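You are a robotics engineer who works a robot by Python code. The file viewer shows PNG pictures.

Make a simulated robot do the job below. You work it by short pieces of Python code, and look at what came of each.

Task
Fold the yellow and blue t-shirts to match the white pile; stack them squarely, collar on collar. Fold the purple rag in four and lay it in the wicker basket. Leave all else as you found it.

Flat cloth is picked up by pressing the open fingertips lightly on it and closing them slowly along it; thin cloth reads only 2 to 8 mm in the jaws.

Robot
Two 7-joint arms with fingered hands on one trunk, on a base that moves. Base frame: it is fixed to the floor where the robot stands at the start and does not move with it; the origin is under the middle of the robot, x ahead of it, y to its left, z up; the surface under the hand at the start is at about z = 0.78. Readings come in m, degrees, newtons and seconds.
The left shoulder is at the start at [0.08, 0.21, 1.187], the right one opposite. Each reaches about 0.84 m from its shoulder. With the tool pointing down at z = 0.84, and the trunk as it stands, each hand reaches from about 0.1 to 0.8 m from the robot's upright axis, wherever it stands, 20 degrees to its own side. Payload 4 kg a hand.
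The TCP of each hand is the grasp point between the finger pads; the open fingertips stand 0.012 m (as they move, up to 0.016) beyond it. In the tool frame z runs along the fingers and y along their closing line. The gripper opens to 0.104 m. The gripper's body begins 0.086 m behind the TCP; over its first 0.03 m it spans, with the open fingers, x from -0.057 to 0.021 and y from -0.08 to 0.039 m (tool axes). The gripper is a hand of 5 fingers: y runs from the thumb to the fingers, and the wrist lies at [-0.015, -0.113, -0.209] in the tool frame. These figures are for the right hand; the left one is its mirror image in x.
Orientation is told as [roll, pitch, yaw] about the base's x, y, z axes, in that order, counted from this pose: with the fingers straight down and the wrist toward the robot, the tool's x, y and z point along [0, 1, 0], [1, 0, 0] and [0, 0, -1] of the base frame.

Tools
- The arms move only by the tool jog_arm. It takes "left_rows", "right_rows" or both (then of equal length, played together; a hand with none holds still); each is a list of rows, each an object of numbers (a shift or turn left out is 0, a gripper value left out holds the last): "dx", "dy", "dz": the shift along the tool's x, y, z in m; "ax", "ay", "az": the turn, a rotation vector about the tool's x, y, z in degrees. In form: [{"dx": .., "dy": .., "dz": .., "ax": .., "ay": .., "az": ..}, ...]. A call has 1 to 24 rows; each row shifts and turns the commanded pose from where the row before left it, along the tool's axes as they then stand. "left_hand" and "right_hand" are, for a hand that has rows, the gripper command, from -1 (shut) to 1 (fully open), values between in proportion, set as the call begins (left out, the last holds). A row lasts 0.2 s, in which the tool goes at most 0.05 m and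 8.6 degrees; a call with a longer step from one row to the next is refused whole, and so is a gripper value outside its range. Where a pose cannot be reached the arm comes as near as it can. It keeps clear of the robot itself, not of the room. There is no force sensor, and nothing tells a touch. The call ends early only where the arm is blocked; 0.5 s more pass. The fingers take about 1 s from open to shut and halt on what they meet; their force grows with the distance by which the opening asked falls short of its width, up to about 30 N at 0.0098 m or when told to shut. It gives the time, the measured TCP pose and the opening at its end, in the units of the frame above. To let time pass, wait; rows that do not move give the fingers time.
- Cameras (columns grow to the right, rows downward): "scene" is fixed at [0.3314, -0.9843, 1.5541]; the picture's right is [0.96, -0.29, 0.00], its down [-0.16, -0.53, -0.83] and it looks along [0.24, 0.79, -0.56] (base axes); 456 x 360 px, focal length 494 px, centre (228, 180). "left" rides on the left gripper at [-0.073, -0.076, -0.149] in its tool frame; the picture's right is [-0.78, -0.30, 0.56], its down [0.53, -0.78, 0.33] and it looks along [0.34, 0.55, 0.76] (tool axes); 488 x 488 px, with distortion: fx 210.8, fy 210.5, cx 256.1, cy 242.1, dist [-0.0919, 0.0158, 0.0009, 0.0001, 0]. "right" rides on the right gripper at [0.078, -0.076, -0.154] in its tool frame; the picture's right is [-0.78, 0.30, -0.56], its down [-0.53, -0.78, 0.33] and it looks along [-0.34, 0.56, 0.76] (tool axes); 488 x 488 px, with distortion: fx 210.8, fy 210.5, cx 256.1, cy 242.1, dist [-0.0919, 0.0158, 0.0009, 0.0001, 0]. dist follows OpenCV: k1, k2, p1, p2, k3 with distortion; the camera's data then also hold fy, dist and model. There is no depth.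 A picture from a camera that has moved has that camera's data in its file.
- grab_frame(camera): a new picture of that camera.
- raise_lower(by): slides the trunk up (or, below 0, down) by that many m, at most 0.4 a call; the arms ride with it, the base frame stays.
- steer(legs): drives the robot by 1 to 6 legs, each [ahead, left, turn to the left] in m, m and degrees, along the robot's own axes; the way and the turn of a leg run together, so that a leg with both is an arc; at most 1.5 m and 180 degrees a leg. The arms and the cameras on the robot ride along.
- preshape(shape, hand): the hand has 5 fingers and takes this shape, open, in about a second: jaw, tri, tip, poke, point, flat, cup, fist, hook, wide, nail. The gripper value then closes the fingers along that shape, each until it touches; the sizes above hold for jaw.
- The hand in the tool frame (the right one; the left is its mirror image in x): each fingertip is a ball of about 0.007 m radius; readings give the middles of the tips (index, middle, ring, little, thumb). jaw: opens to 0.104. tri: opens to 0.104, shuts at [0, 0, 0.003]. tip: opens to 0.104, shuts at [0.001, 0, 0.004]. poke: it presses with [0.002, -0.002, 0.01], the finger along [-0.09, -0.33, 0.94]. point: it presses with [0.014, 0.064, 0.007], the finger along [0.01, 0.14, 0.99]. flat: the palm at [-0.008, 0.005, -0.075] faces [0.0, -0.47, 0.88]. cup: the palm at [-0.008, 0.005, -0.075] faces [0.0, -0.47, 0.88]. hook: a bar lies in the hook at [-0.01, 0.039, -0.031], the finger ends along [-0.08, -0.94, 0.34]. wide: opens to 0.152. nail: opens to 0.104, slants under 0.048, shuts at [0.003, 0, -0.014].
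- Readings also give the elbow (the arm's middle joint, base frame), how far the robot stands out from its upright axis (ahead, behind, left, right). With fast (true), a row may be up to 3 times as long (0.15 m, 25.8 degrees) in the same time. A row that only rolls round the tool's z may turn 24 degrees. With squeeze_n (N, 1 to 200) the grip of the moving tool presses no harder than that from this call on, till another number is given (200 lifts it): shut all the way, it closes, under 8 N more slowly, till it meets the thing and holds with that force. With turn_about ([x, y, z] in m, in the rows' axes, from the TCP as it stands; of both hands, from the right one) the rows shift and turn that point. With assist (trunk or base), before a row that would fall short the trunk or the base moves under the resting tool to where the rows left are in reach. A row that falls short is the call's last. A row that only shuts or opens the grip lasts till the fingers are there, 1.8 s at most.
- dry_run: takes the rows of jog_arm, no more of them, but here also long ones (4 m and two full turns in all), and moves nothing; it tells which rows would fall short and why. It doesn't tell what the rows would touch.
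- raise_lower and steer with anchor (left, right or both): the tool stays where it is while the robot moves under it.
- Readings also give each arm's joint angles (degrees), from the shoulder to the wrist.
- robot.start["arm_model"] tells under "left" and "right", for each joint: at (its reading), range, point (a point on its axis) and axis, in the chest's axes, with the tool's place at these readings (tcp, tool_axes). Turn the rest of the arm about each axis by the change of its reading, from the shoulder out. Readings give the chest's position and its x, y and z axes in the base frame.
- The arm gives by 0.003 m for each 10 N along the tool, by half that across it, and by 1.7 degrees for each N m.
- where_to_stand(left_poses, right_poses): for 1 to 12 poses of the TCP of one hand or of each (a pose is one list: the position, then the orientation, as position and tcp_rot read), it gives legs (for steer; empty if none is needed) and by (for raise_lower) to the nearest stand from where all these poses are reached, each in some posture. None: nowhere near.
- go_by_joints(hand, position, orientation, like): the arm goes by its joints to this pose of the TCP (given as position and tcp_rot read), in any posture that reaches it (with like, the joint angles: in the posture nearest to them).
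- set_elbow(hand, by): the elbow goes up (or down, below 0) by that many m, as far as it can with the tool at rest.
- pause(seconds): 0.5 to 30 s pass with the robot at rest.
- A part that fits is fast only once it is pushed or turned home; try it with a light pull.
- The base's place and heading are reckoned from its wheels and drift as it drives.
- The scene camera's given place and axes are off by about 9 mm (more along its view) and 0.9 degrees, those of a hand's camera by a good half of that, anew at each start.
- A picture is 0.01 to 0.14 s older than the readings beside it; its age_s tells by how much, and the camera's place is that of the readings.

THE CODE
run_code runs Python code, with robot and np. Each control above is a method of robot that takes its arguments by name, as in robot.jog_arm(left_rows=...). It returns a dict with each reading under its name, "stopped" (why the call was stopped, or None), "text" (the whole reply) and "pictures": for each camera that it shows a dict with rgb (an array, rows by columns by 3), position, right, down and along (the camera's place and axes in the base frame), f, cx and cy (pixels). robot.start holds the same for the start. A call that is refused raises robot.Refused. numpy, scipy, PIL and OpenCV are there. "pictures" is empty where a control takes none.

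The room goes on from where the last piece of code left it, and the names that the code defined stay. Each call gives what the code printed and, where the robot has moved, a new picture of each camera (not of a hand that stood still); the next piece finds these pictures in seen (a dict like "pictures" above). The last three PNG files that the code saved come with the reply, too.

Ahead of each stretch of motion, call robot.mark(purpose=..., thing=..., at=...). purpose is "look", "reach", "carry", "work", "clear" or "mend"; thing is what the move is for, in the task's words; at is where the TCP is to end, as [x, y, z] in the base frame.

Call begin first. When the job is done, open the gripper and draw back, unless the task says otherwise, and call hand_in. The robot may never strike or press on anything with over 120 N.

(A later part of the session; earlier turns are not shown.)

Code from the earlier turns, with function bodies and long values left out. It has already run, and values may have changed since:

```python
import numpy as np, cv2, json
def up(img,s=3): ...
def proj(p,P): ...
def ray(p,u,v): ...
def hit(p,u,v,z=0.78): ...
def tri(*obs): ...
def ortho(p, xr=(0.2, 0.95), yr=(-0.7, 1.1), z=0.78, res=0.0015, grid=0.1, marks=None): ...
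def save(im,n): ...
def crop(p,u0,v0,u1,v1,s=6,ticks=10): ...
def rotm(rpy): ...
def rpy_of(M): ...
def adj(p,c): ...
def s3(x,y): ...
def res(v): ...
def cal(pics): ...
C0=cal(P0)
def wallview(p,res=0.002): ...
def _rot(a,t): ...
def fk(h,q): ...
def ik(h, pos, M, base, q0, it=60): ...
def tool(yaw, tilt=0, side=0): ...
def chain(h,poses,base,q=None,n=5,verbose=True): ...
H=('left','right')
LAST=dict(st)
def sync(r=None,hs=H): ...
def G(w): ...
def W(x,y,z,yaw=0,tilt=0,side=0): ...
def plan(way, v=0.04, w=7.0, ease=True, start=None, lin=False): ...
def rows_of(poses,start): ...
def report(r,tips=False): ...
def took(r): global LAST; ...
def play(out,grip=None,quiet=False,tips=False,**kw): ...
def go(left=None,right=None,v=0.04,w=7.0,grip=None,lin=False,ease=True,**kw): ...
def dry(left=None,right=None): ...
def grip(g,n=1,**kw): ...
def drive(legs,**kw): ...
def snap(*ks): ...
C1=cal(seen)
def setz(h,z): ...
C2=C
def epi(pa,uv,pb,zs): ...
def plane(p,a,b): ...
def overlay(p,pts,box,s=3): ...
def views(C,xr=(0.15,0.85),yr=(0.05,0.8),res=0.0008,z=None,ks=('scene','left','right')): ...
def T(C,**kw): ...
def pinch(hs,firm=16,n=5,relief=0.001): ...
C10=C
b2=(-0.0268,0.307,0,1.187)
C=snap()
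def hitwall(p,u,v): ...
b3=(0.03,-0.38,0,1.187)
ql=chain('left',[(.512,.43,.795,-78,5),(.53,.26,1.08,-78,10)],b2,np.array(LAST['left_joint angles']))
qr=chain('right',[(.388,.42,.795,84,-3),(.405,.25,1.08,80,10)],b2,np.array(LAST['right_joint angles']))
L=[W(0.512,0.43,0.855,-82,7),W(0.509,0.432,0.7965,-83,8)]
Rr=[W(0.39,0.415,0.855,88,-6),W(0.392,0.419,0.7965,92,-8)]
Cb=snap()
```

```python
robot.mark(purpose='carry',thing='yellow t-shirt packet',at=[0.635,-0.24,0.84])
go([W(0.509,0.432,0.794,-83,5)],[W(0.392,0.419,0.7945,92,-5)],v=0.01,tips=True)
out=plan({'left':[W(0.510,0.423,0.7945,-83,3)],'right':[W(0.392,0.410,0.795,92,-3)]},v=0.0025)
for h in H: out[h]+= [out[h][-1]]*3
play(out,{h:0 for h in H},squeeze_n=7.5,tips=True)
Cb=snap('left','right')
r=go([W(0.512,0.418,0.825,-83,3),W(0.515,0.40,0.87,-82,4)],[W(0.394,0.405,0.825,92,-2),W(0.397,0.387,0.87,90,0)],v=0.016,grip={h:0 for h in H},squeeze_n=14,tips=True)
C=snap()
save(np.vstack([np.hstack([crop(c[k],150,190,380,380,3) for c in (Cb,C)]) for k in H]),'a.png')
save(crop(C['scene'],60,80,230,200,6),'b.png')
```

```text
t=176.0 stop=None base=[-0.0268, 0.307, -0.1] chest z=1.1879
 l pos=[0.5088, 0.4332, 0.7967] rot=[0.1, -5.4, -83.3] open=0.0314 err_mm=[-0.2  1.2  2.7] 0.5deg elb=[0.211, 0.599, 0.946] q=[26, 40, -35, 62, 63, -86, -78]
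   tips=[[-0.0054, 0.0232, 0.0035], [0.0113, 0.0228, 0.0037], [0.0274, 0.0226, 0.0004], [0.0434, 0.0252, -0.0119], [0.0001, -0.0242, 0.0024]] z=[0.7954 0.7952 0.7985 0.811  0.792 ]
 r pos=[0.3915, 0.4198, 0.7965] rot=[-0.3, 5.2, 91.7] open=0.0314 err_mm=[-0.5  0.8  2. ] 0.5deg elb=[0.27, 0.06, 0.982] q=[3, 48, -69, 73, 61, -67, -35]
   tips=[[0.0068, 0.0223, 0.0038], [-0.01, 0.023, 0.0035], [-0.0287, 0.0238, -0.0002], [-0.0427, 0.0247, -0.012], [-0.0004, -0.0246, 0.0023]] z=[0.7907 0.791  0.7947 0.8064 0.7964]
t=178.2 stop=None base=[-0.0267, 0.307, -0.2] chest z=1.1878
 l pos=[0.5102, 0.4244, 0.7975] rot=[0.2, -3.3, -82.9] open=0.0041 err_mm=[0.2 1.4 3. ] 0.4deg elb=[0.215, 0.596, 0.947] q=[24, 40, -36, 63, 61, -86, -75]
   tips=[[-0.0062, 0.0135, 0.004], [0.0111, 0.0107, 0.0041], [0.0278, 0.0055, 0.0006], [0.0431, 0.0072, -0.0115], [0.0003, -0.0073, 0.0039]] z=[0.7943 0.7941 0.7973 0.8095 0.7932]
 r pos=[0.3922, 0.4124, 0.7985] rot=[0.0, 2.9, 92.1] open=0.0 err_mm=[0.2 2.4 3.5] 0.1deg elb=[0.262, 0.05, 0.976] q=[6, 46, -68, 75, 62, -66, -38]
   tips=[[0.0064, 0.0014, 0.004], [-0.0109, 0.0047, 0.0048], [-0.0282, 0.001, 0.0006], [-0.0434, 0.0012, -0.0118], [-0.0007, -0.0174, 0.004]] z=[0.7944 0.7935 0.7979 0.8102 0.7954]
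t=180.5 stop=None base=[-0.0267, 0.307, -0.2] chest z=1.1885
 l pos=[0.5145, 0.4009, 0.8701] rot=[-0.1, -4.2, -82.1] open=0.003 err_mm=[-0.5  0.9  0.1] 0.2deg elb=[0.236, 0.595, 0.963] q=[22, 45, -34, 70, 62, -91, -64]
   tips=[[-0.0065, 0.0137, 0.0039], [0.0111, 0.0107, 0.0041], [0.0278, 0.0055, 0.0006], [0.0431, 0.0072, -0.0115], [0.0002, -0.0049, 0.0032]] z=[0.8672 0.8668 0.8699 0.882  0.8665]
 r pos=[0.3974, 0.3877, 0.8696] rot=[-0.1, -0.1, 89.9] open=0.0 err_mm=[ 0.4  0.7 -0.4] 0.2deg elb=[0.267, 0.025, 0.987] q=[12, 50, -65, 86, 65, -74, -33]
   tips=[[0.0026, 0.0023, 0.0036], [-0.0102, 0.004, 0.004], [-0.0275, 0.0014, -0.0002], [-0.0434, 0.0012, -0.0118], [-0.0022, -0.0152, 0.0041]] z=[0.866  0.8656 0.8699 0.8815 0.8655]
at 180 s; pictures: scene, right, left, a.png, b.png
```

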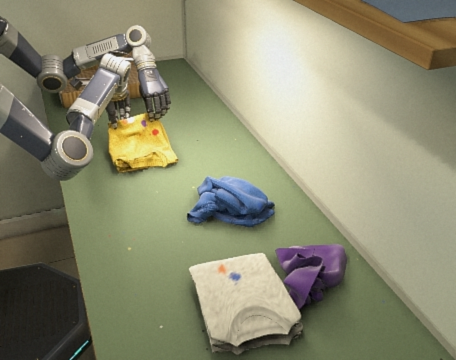

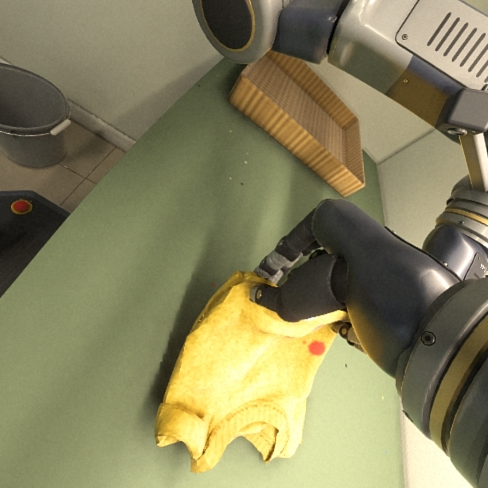

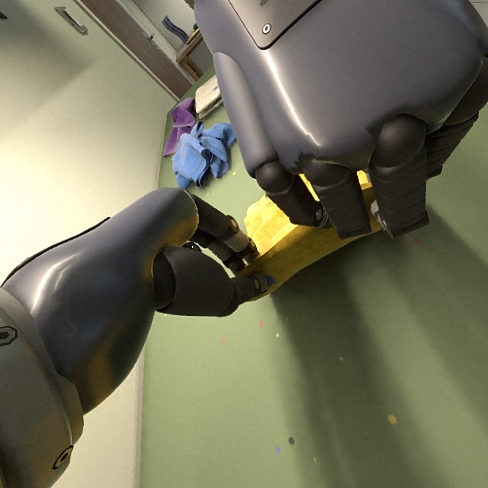

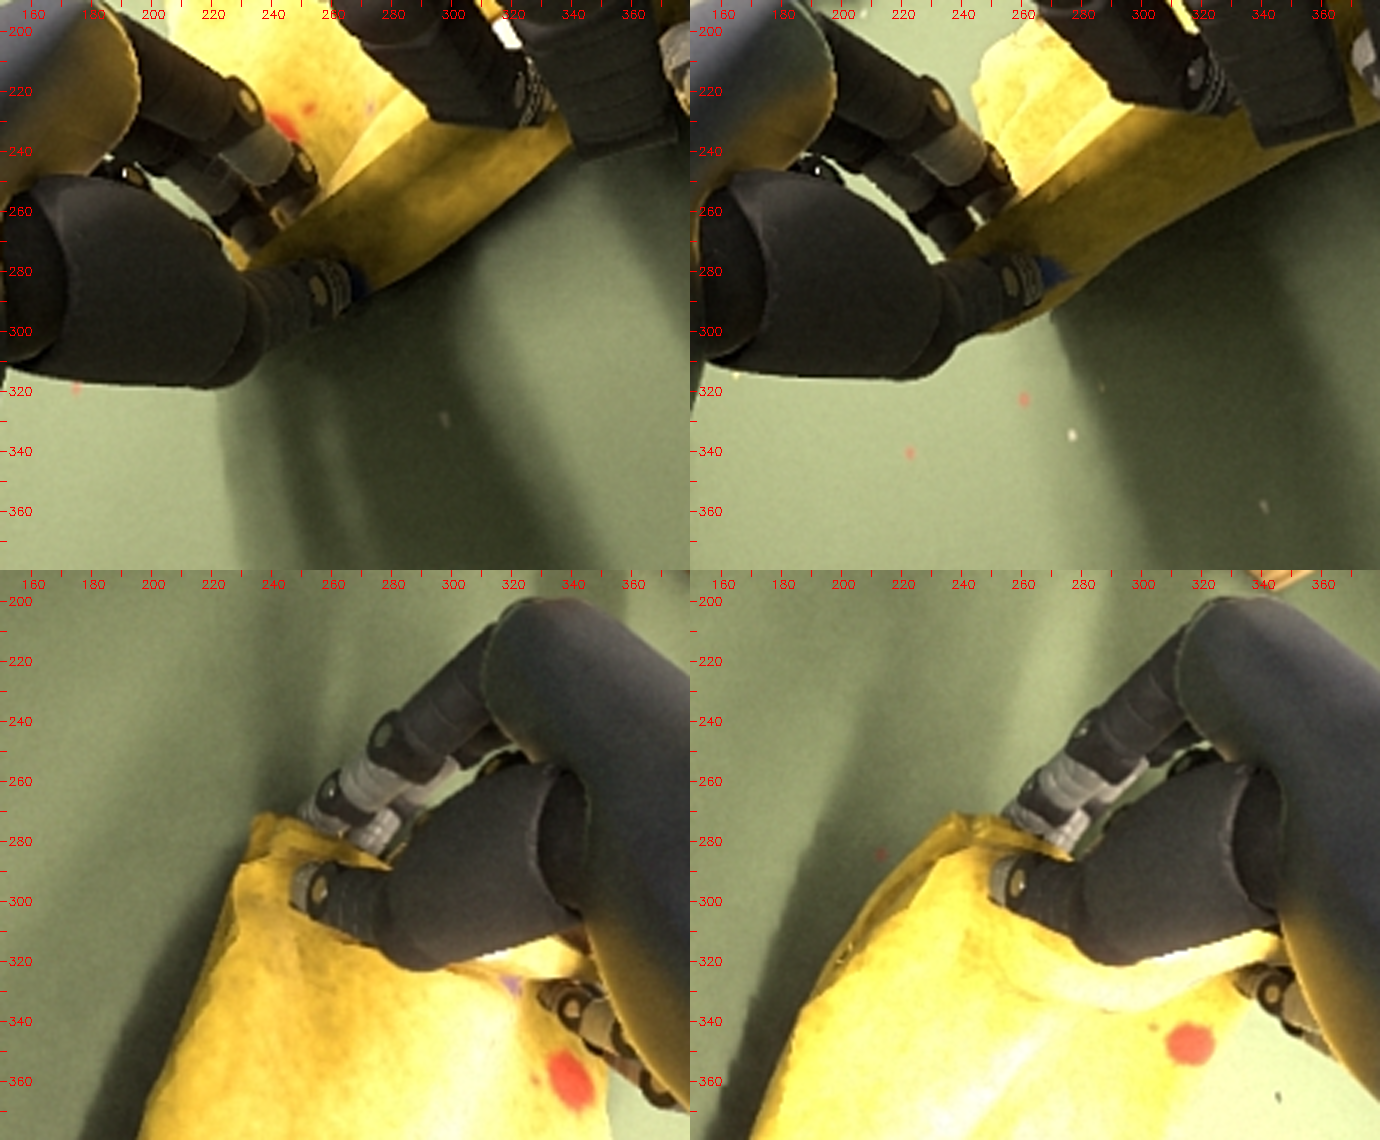

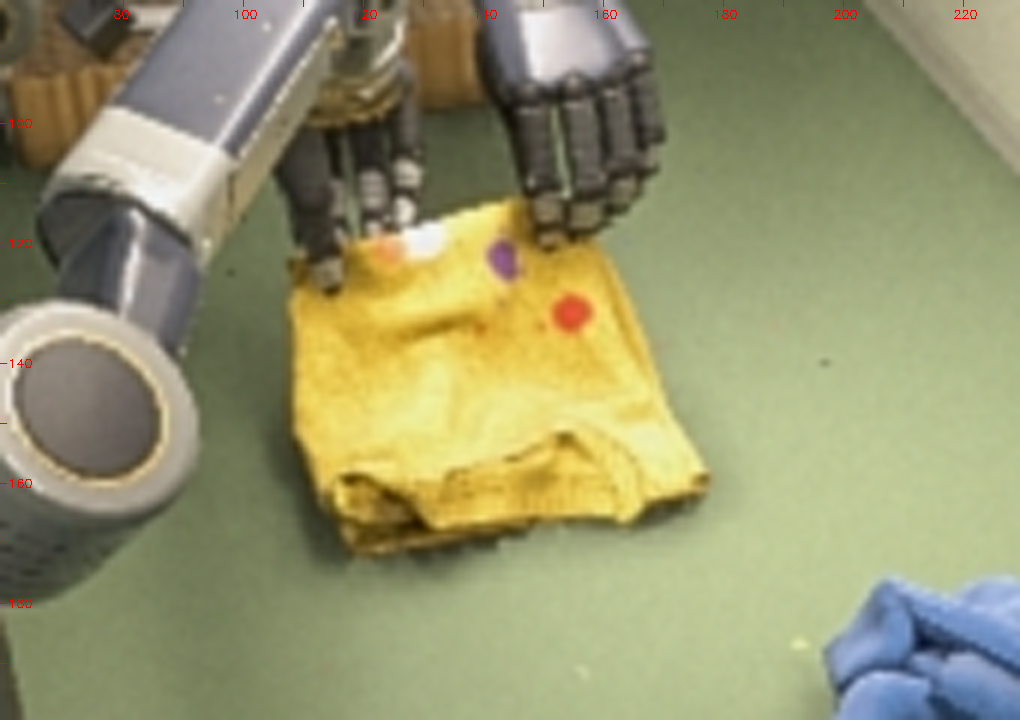

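```python
L=[W(0.52,0.35,0.955,-84,6),W(0.526,0.29,1.02,-86,8),W(0.53,0.27,1.07,-87,8)]
Rr=[W(0.402,0.341,0.955,87,3),W(0.408,0.287,1.02,85,6),W(0.412,0.271,1.07,84,8)]
dry(L,Rr)
r=go(L,Rr,v=0.026,tips=True)
C=snap()
save(crop(C['scene'],60,40,230,200,6),'b.png')
```

```text
every row is in reach
left fingertips at the last pose, as now bent (base frame): [[0.524, 0.255, 1.068], [0.541, 0.259, 1.067], [0.558, 0.266, 1.071], [0.573, 0.266, 1.083], [0.529, 0.275, 1.066]]
right fingertips at the last pose, as now bent (base frame): [[0.41, 0.275, 1.066], [0.422, 0.275, 1.067], [0.44, 0.269, 1.07], [0.454, 0.266, 1.082], [0.412, 0.257, 1.064]]
t=183.1 stop=None base=[-0.0268, 0.307, -0.2] chest z=1.1883
 l pos=[0.5294, 0.27, 1.0699] rot=[0.2, -7.9, -87.1] open=0.0026 err_mm=[-0.6 -0.  -0.1] 0.2deg elb=[0.333, 0.535, 1.075] q=[3, 71, -29, 62, 71, -96, -44]
   tips=[[-0.0065, 0.0137, 0.0039], [0.0111, 0.0107, 0.0041], [0.0278, 0.0055, 0.0006], [0.0431, 0.0072, -0.0115], [0.0002, -0.0049, 0.0032]] z=[1.0679 1.0673 1.0702 1.0824 1.0661]
 r pos=[0.412, 0.2705, 1.0703] rot=[0.3, -8.0, 83.8] open=0.0 err_mm=[ 0.  -0.5  0.3] 0.3deg elb=[0.284, -0.042, 1.049] q=[27, 65, -45, 98, 86, -94, -24]
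   tips=[[0.0026, 0.0023, 0.0036], [-0.0102, 0.004, 0.004], [-0.0275, 0.0014, -0.0002], [-0.0434, 0.0012, -0.0118], [-0.0016, -0.0144, 0.003]] z=[1.0671 1.0668 1.0706 1.0819 1.0653]
at 184 s; pictures: scene, right, left, b.png
```

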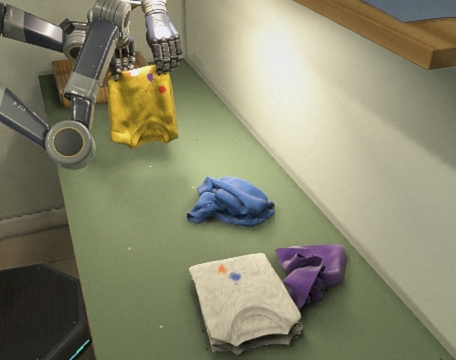

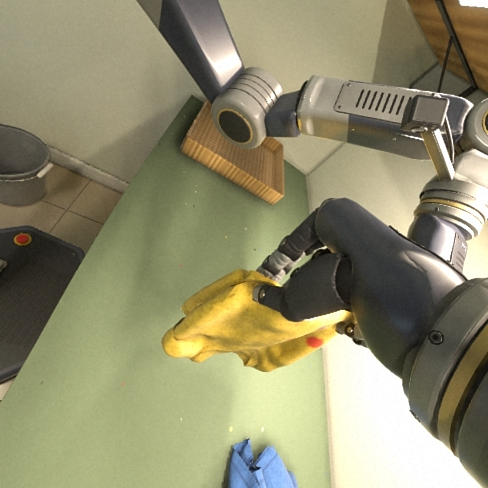

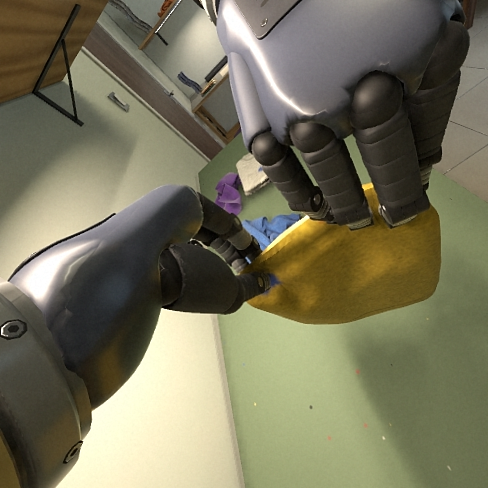

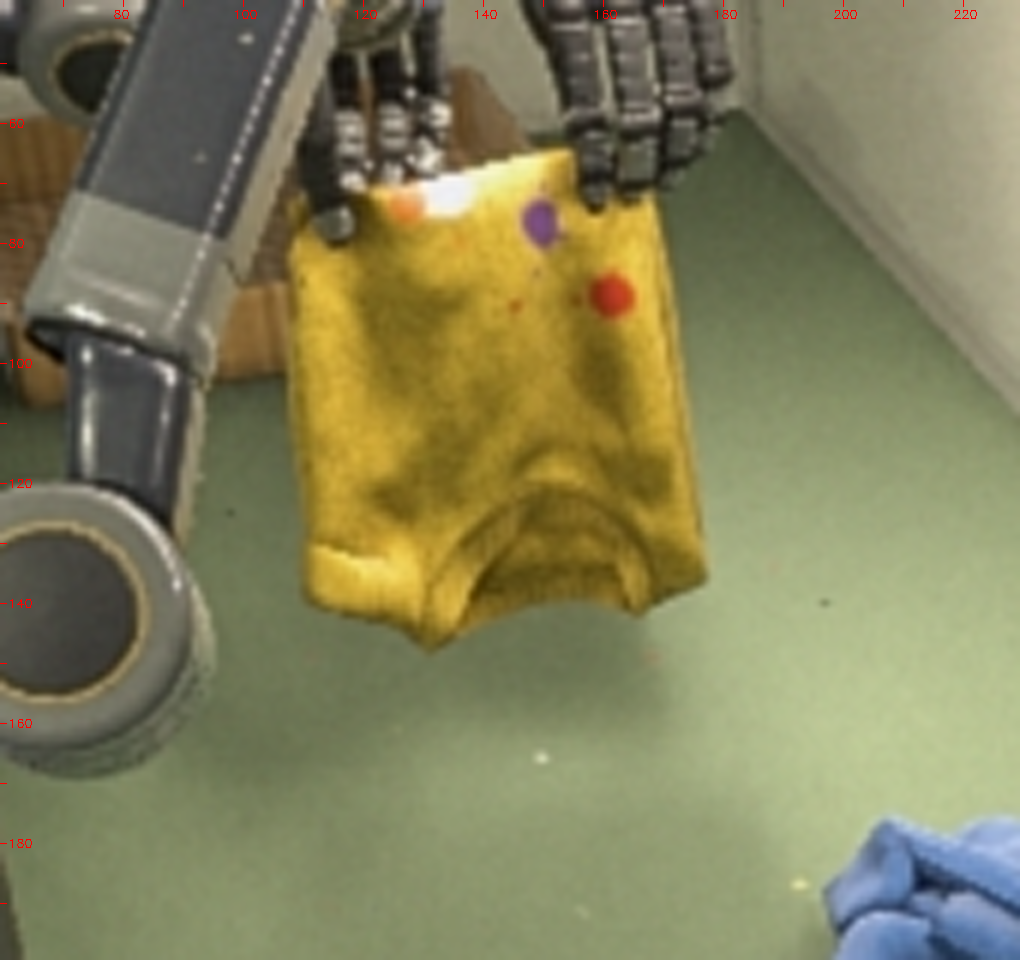

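```python
r=drive([[0.057,-0.69,0]])
C=snap()
save(crop(C['scene'],140,130,360,360,4),'b.png')
views(C,ks=('left','right'),xr=(0.3,0.9),yr=(-0.7,0.1),res=0.0008,z=0.818)
```

```text
t=188.5 stop=None base=[0.0302, -0.4134, -0.6] chest z=1.1883
 l pos=[0.583, -0.447, 1.0696] rot=[0.2, -7.9, -87.4] open=0.0026 err_mm=[0. 0. 0.] 0.0deg elb=[0.388, -0.182, 1.075] q=[3, 71, -29, 62, 71, -96, -44]
 r pos=[0.4653, -0.4457, 1.0698] rot=[-0.1, -7.9, 83.6] open=0.0 err_mm=[0. 0. 0.] 0.0deg elb=[0.335, -0.759, 1.048] q=[27, 65, -45, 98, 86, -94, -24]
at 190 s; pictures: scene, right, left, b.png, v_left.png, v_right.png
```

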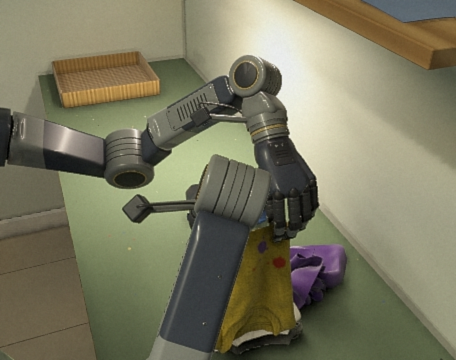

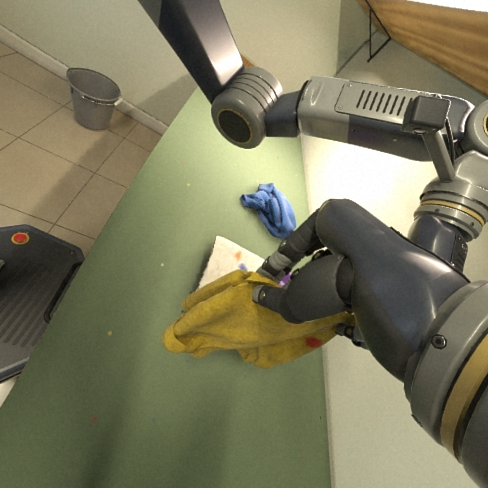

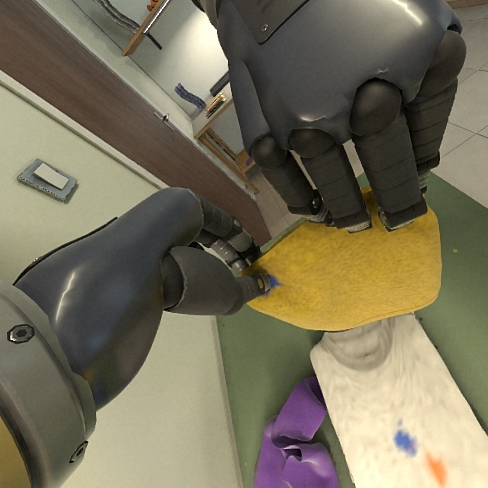

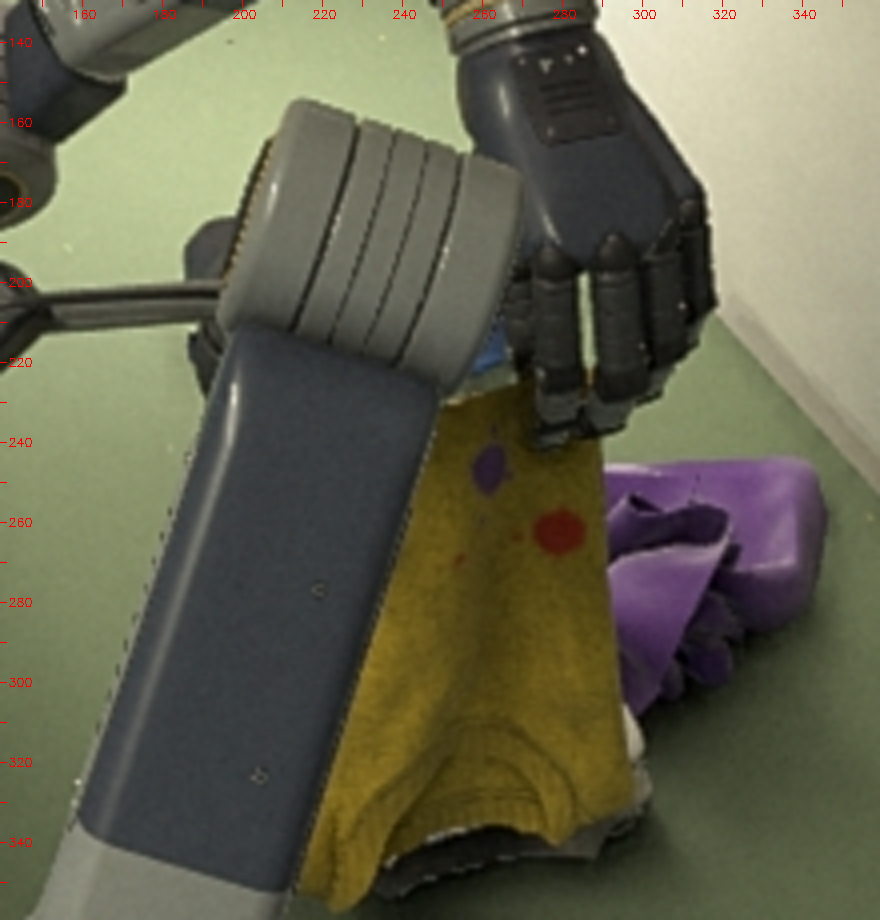

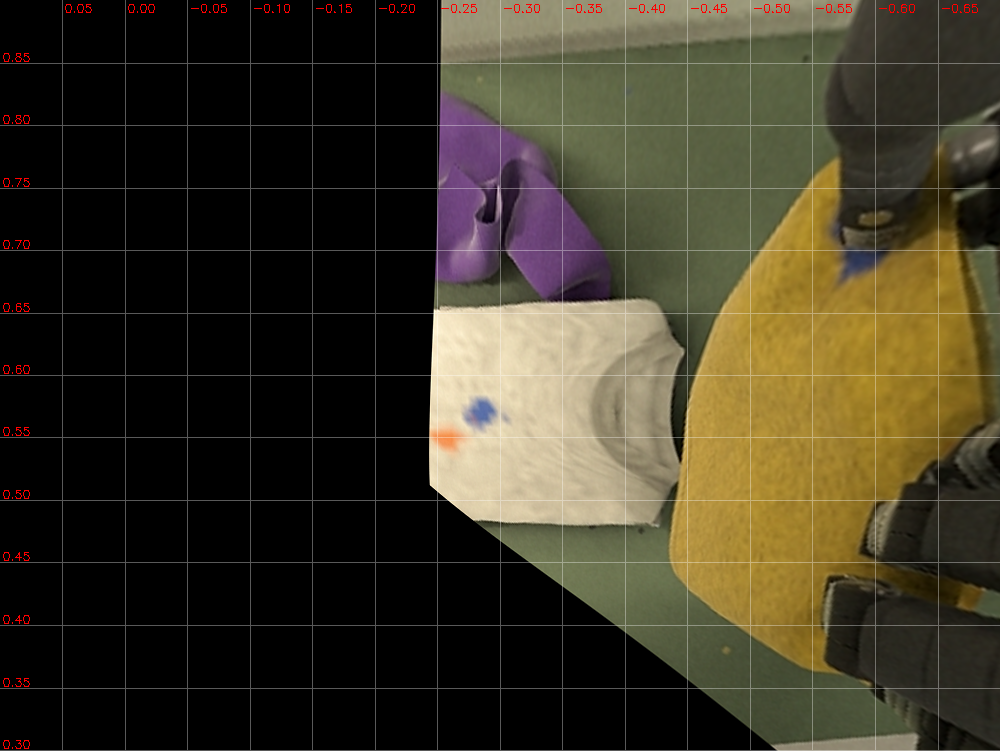

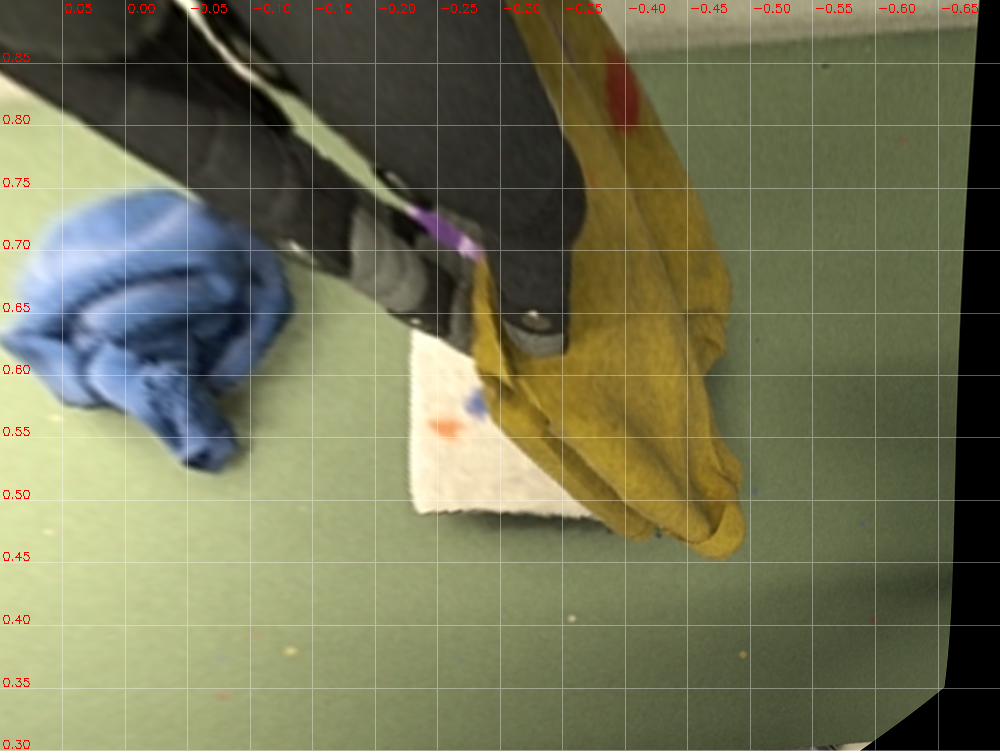

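```python
C14=C
save(np.hstack([crop(C['right'],150,250,330,390,5),crop(C['left'],240,220,450,360,5)[:,:700]]),'a.png')
print('near tip',T(C,s=(225,357),r=(197,361)),'far tip',T(C,s=(279,340),r=(247,364)),'far sh',T(C,s=(297,331),r=(268,367)))
print('near hem',T(C,l=(437,297),r=(183,310)))
```

```text
near tip (array([ 0.4894, -0.5091,  0.8891]), [0.0072, 0.0072]) far tip (array([ 0.5848, -0.4948,  0.8781]), [0.0042, 0.0042]) far sh (array([ 0.6163, -0.4949,  0.8929]), [0.0058, 0.0058])
near hem (array([ 0.4547, -0.4297,  0.8594]), [0.01, 0.01])
at 190 s; pictures: a.png
```

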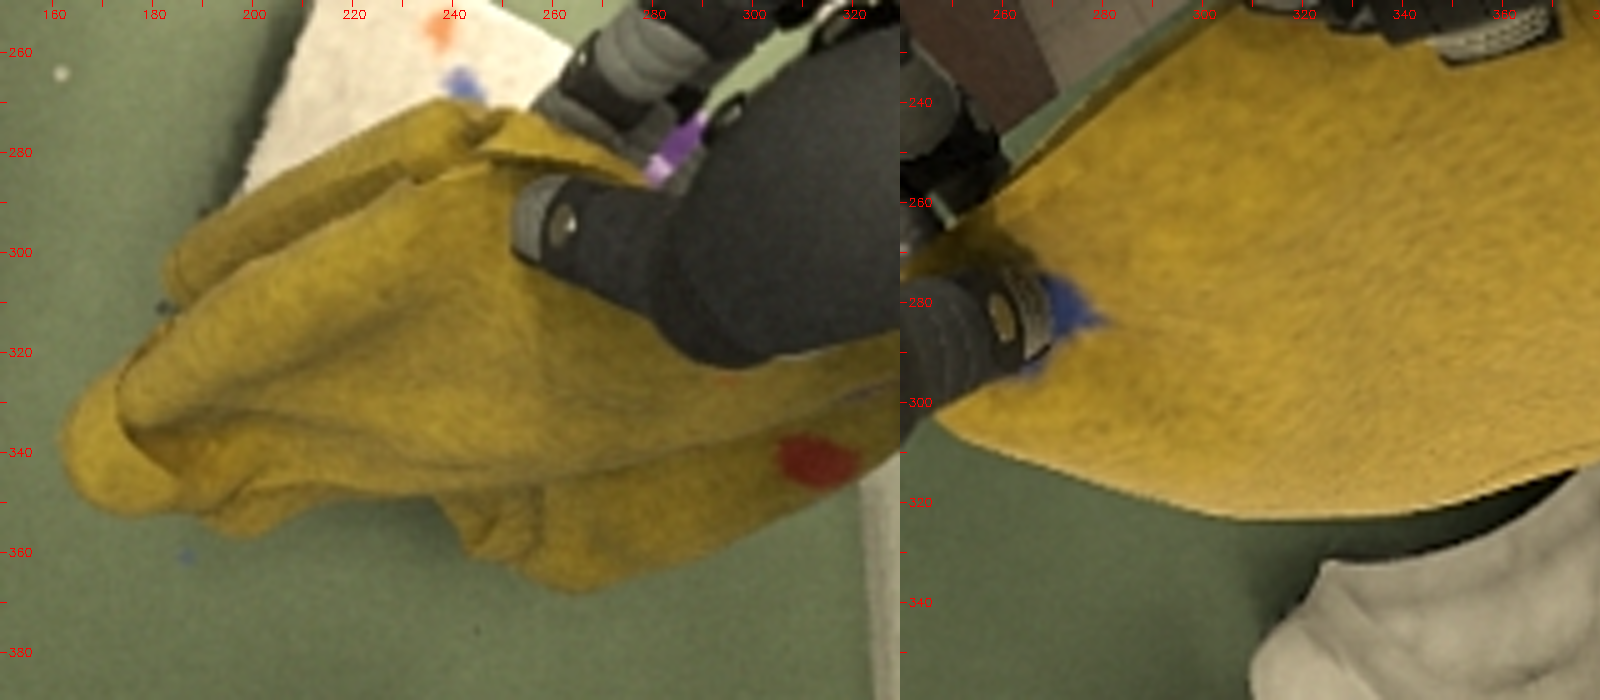

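```python
ys=[-0.473,-0.44,-0.385,-0.32,-0.272,-0.248]; zs=[1.028,1.005,0.978,0.93,0.88,0.846]; xs=[0.563,0.565,0.567,0.569,0.571,0.572]
tl=[6,6,4,0,-4,-6]; tr=[6,4,0,-2,-4,-6]
L=[W(x+0.059,y,z,-87,t) for x,y,z,t in zip(xs,ys,zs,[6,7,9,12,15,16])]
Rr=[W(x-0.059,y+0.002,z,85,t) for x,y,z,t in zip(xs,ys,zs,[6,4,0,-6,-11,-14])]
dry(L,Rr)
r=go(L,Rr,v=[0.022,0.018,0.022,0.022,0.02,0.014],tips=True)
C=snap()
save(crop(C['scene'],140,180,360,360,4),'b.png')
views(C,ks=('left','right'),xr=(0.42,0.74),yr=(-0.52,-0.14),res=0.0005,z=0.825)
```

```text
every row is in reach
left fingertips at the last pose, as now bent (base frame): [[0.626, -0.264, 0.846], [0.643, -0.26, 0.845], [0.659, -0.253, 0.848], [0.674, -0.251, 0.86], [0.631, -0.245, 0.842]]
right fingertips at the last pose, as now bent (base frame): [[0.511, -0.244, 0.842], [0.523, -0.244, 0.842], [0.541, -0.248, 0.846], [0.556, -0.246, 0.858], [0.514, -0.262, 0.847]]
t=194.2 stop=None base=[0.0302, -0.4134, -0.6] chest z=1.1885
 l pos=[0.6315, -0.2477, 0.846] rot=[0.2, -16.1, -86.9] open=0.0026 err_mm=[0.5 0.3 0. ] 0.3deg elb=[0.334, -0.111, 1.011] q=[21, 57, -25, 33, 74, -92, -94]
   tips=[[-0.0065, 0.0137, 0.0039], [0.0111, 0.0107, 0.0041], [0.0278, 0.0055, 0.0006], [0.0431, 0.0072, -0.0115], [0.0002, -0.0049, 0.0032]] z=[0.846  0.8451 0.847  0.8592 0.8416]
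 r pos=[0.5136, -0.2458, 0.8462] rot=[-0.2, 13.9, 84.9] open=0.0 err_mm=[0.6 0.2 0.2] 0.2deg elb=[0.37, -0.568, 1.056] q=[-16, 66, -63, 48, 65, -71, -30]
   tips=[[0.0026, 0.0023, 0.0036], [-0.0102, 0.004, 0.004], [-0.0272, 0.0004, -0.0006], [-0.0434, 0.0012, -0.0118], [-0.0017, -0.0148, 0.0042]] z=[0.8421 0.8414 0.8468 0.8575 0.8457]
at 194 s; pictures: scene, right, left, b.png, v_left.png, v_right.png
```

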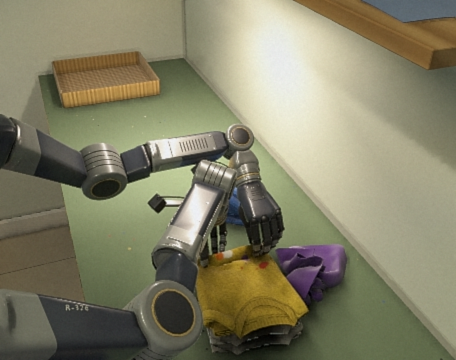

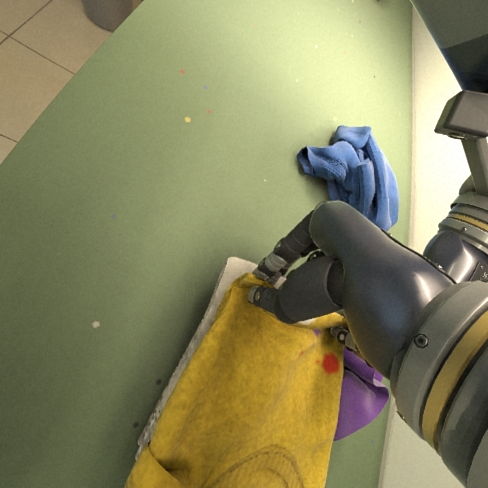

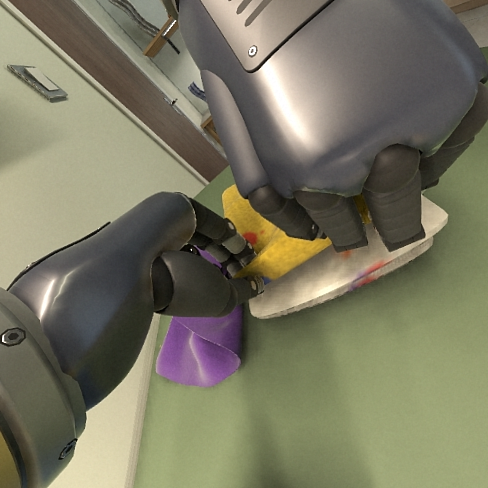

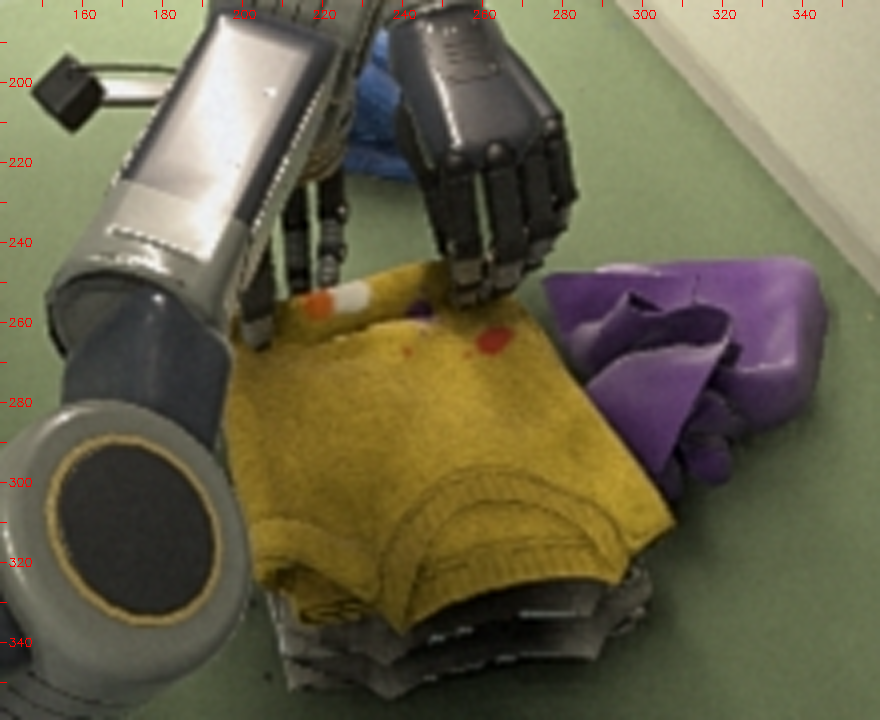

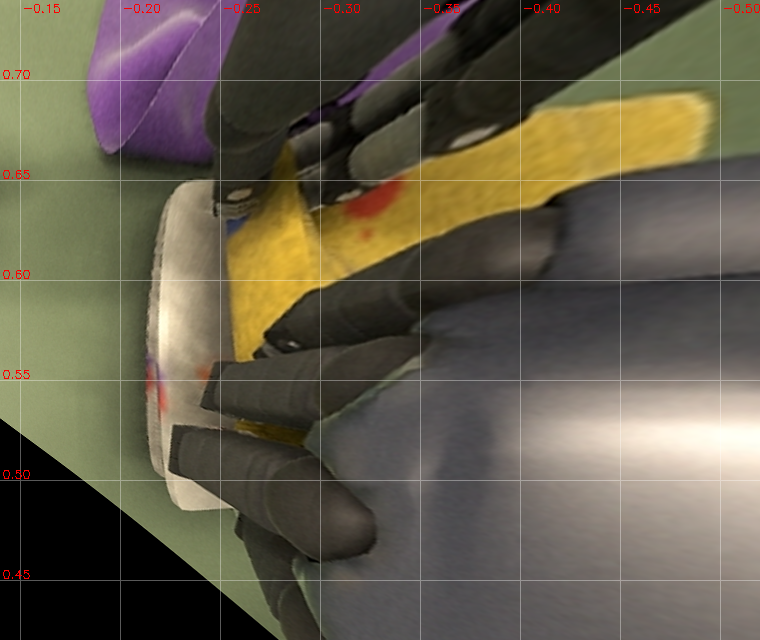

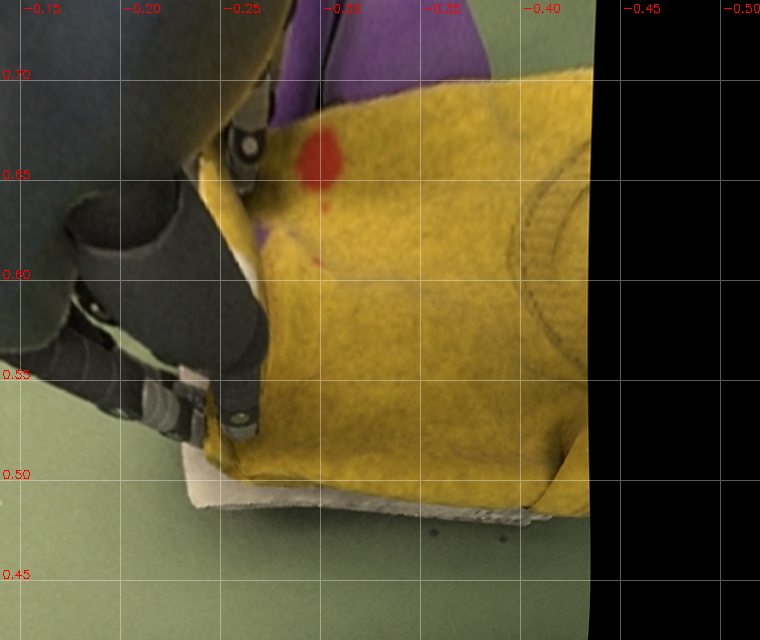

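```python
C15=C
print('white',[hit(C['scene'],u,v,0.818).round(3) for u,v in ((237,345),(287,334),(300,317),(211,337))])
for z in (0.835,0.845): print('yellow',z,[hit(C['scene'],u,v,z).round(3) for u,v in ((240,337),(294,325),(308,310),(205,325),(263,296))])
print(T(C,s=(263,296),r=(258,448)), T(C,s=(263,264.5),r=(331,363),l=(250,237)))
```

```text
white [array([ 0.526, -0.445,  0.818]), array([ 0.622, -0.447,  0.818]), array([ 0.661, -0.417,  0.818]), array([ 0.486, -0.415,  0.818])]
yellow 0.835 [array([ 0.532, -0.442,  0.835]), array([ 0.635, -0.444,  0.835]), array([ 0.675, -0.418,  0.835]), array([ 0.479, -0.399,  0.835]), array([ 0.605, -0.362,  0.835])]
yellow 0.845 [array([ 0.529, -0.45 ,  0.845]), array([ 0.631, -0.451,  0.845]), array([ 0.67 , -0.426,  0.845]), array([ 0.477, -0.407,  0.845]), array([ 0.601, -0.37 ,  0.845])]
(array([ 0.5867, -0.3836,  0.8499]), [0.0124, 0.0124]) (array([ 0.6264, -0.2958,  0.8509]), [0.0017, 0.0019, 0.0035])
at 194 s; pictures: none, as the robot has not moved
```

```python
go([W(0.631,-0.244,0.843,-87,18)],[W(0.513,-0.242,0.843,85,-16)],v=0.008,quiet=True)
robot.mark(purpose='clear',thing='yellow t-shirt packet',at=[0.63,-0.17,0.95])
grip({'left':0.024,'right':0.024},quiet=True)
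L=[W(0.631,-0.226,0.848,-87,18),W(0.631,-0.205,0.862,-85,16),W(0.62,-0.18,0.91,-78,10),W(0.58,-0.10,0.98,-55,5)]
Rr=[W(0.513,-0.224,0.848,85,-16),W(0.513,-0.203,0.862,85,-14),W(0.495,-0.20,0.91,72,-6),W(0.46,-0.30,1.0,30,3)]
r=go(L,Rr,v=[0.012,0.015,0.03,0.04])
C=snap()
save(crop(C['scene'],140,180,360,360,4),'b.png')
views(C,ks=('left','right'),xr=(0.42,0.74),yr=(-0.52,-0.14),res=0.0005,z=0.845)
```

```text
t=199.8 stop=None base=[0.0302, -0.4134, -0.6] chest z=1.1881
 l pos=[0.5801, -0.1007, 0.9795] rot=[0.2, -5.0, -55.0] open=0.0248 err_mm=[ 0.1 -0.7 -0.5] 0.2deg elb=[0.278, -0.04, 1.0] q=[43, 55, -24, 73, 63, -102, -54]
 r pos=[0.4599, -0.3002, 0.9998] rot=[0.1, -3.2, 29.8] open=0.0248 err_mm=[-0.1 -0.2 -0.2] 0.3deg elb=[0.375, -0.638, 1.056] q=[-1, 65, -64, 101, 34, -94, 50]
at 200 s; pictures: scene, right, left, b.png, v_left.png, v_right.png
```

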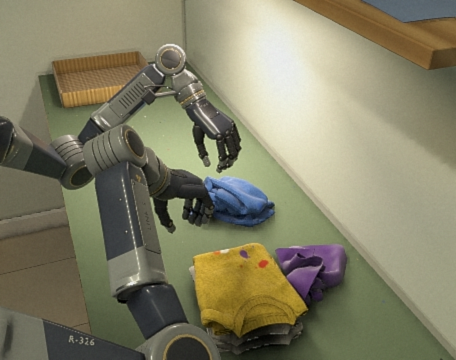

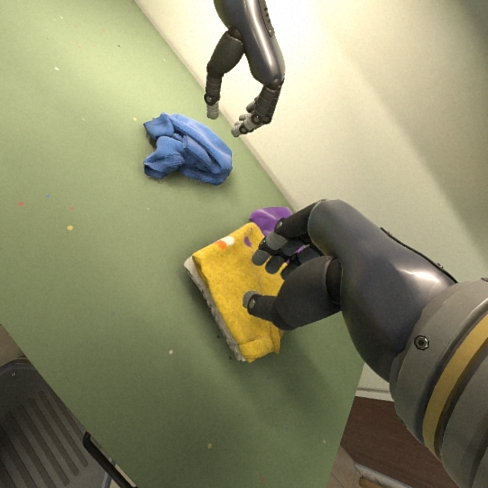

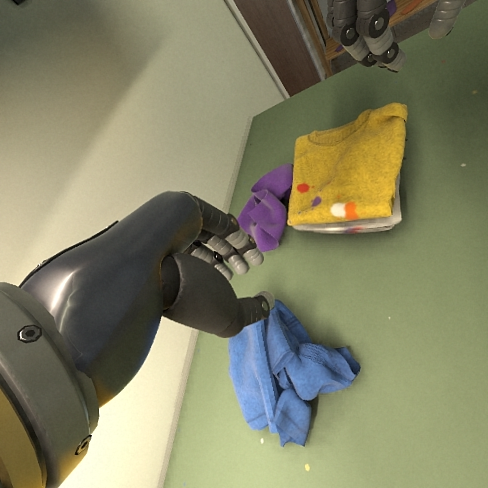

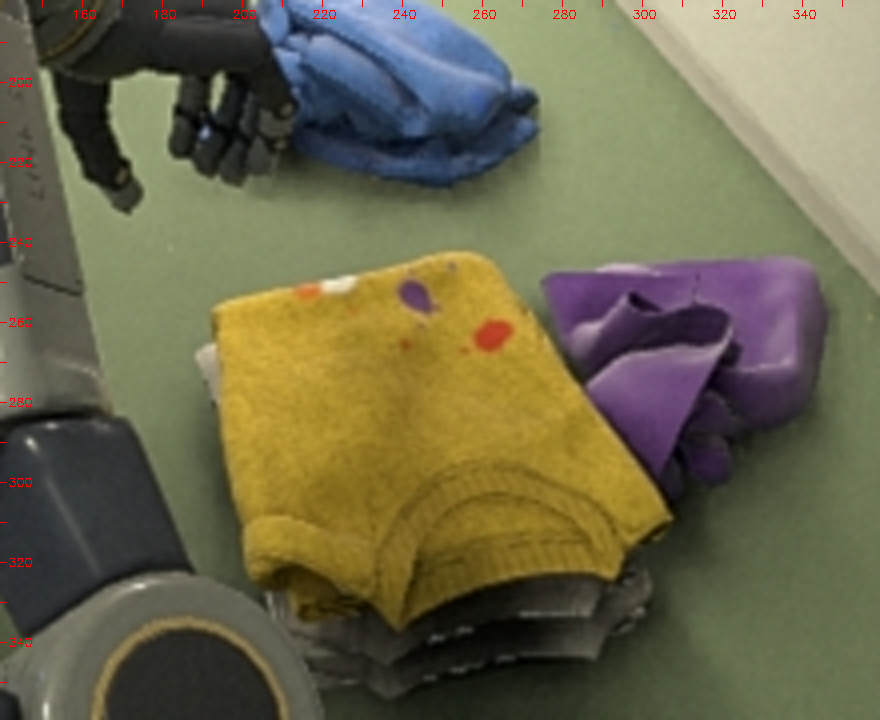

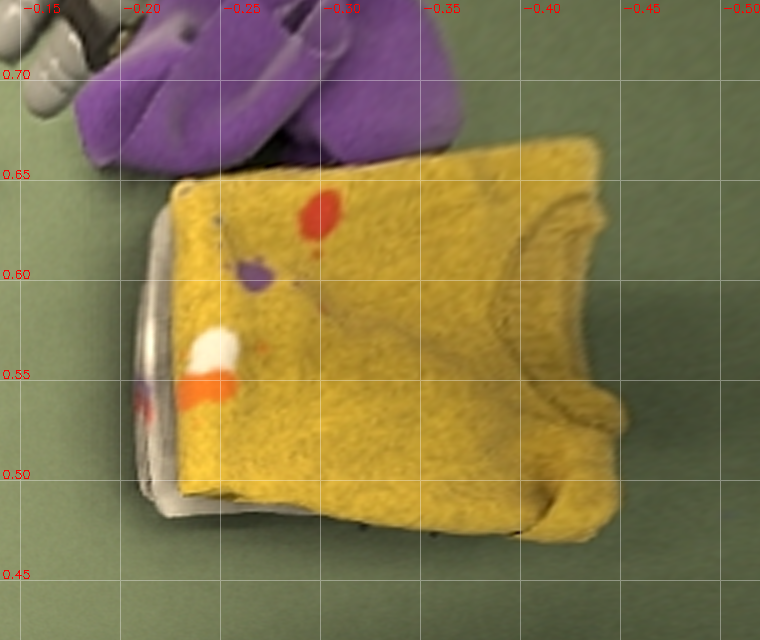

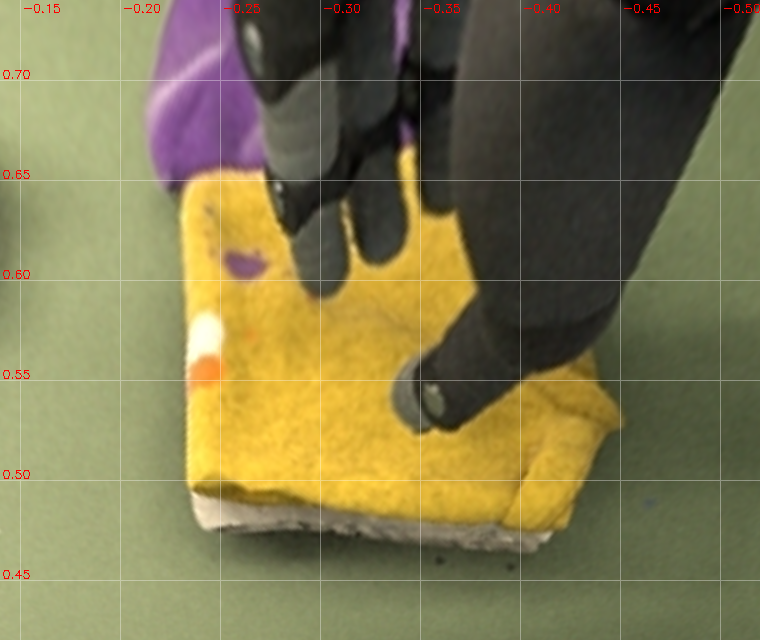

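```python
C16=C
def zoom(p,X,half=0.16,size=700):
    u,v=proj(p,X); d=np.linalg.norm(np.array(X)-p['position']); h=int(p['f']*half/d*1.15)
    Hh,Ww=p['rgb'].shape[:2]
    u0,v0=int(np.clip(u-h,0,max(0,Ww-2*h))),int(np.clip(v-h,0,max(0,Hh-2*h))); s=max(1,int(round(size/(2*h))))
    im=crop(p,u0,v0,min(Ww,u0+2*h),min(Hh,v0+2*h),s)
    out=np.zeros((size+80,size+80,3),np.uint8); out[:min(size+80,im.shape[0]),:min(size+80,im.shape[1])]=im[:size+80,:size+80]; return out
Xb=(0.66,0.0,0.81)
save(np.hstack([zoom(C0['left'],Xb),zoom(C1['right'],Xb)]),'a.png')
save(np.hstack([zoom(C16['left'],Xb),zoom(C10['scene'],Xb)]),'b.png')
save(np.hstack([zoom(C0['right'],Xb),zoom(C15['right'],Xb)]),'c.png')
```

```text
at 200 s; pictures: a.png, b.png, c.png
```

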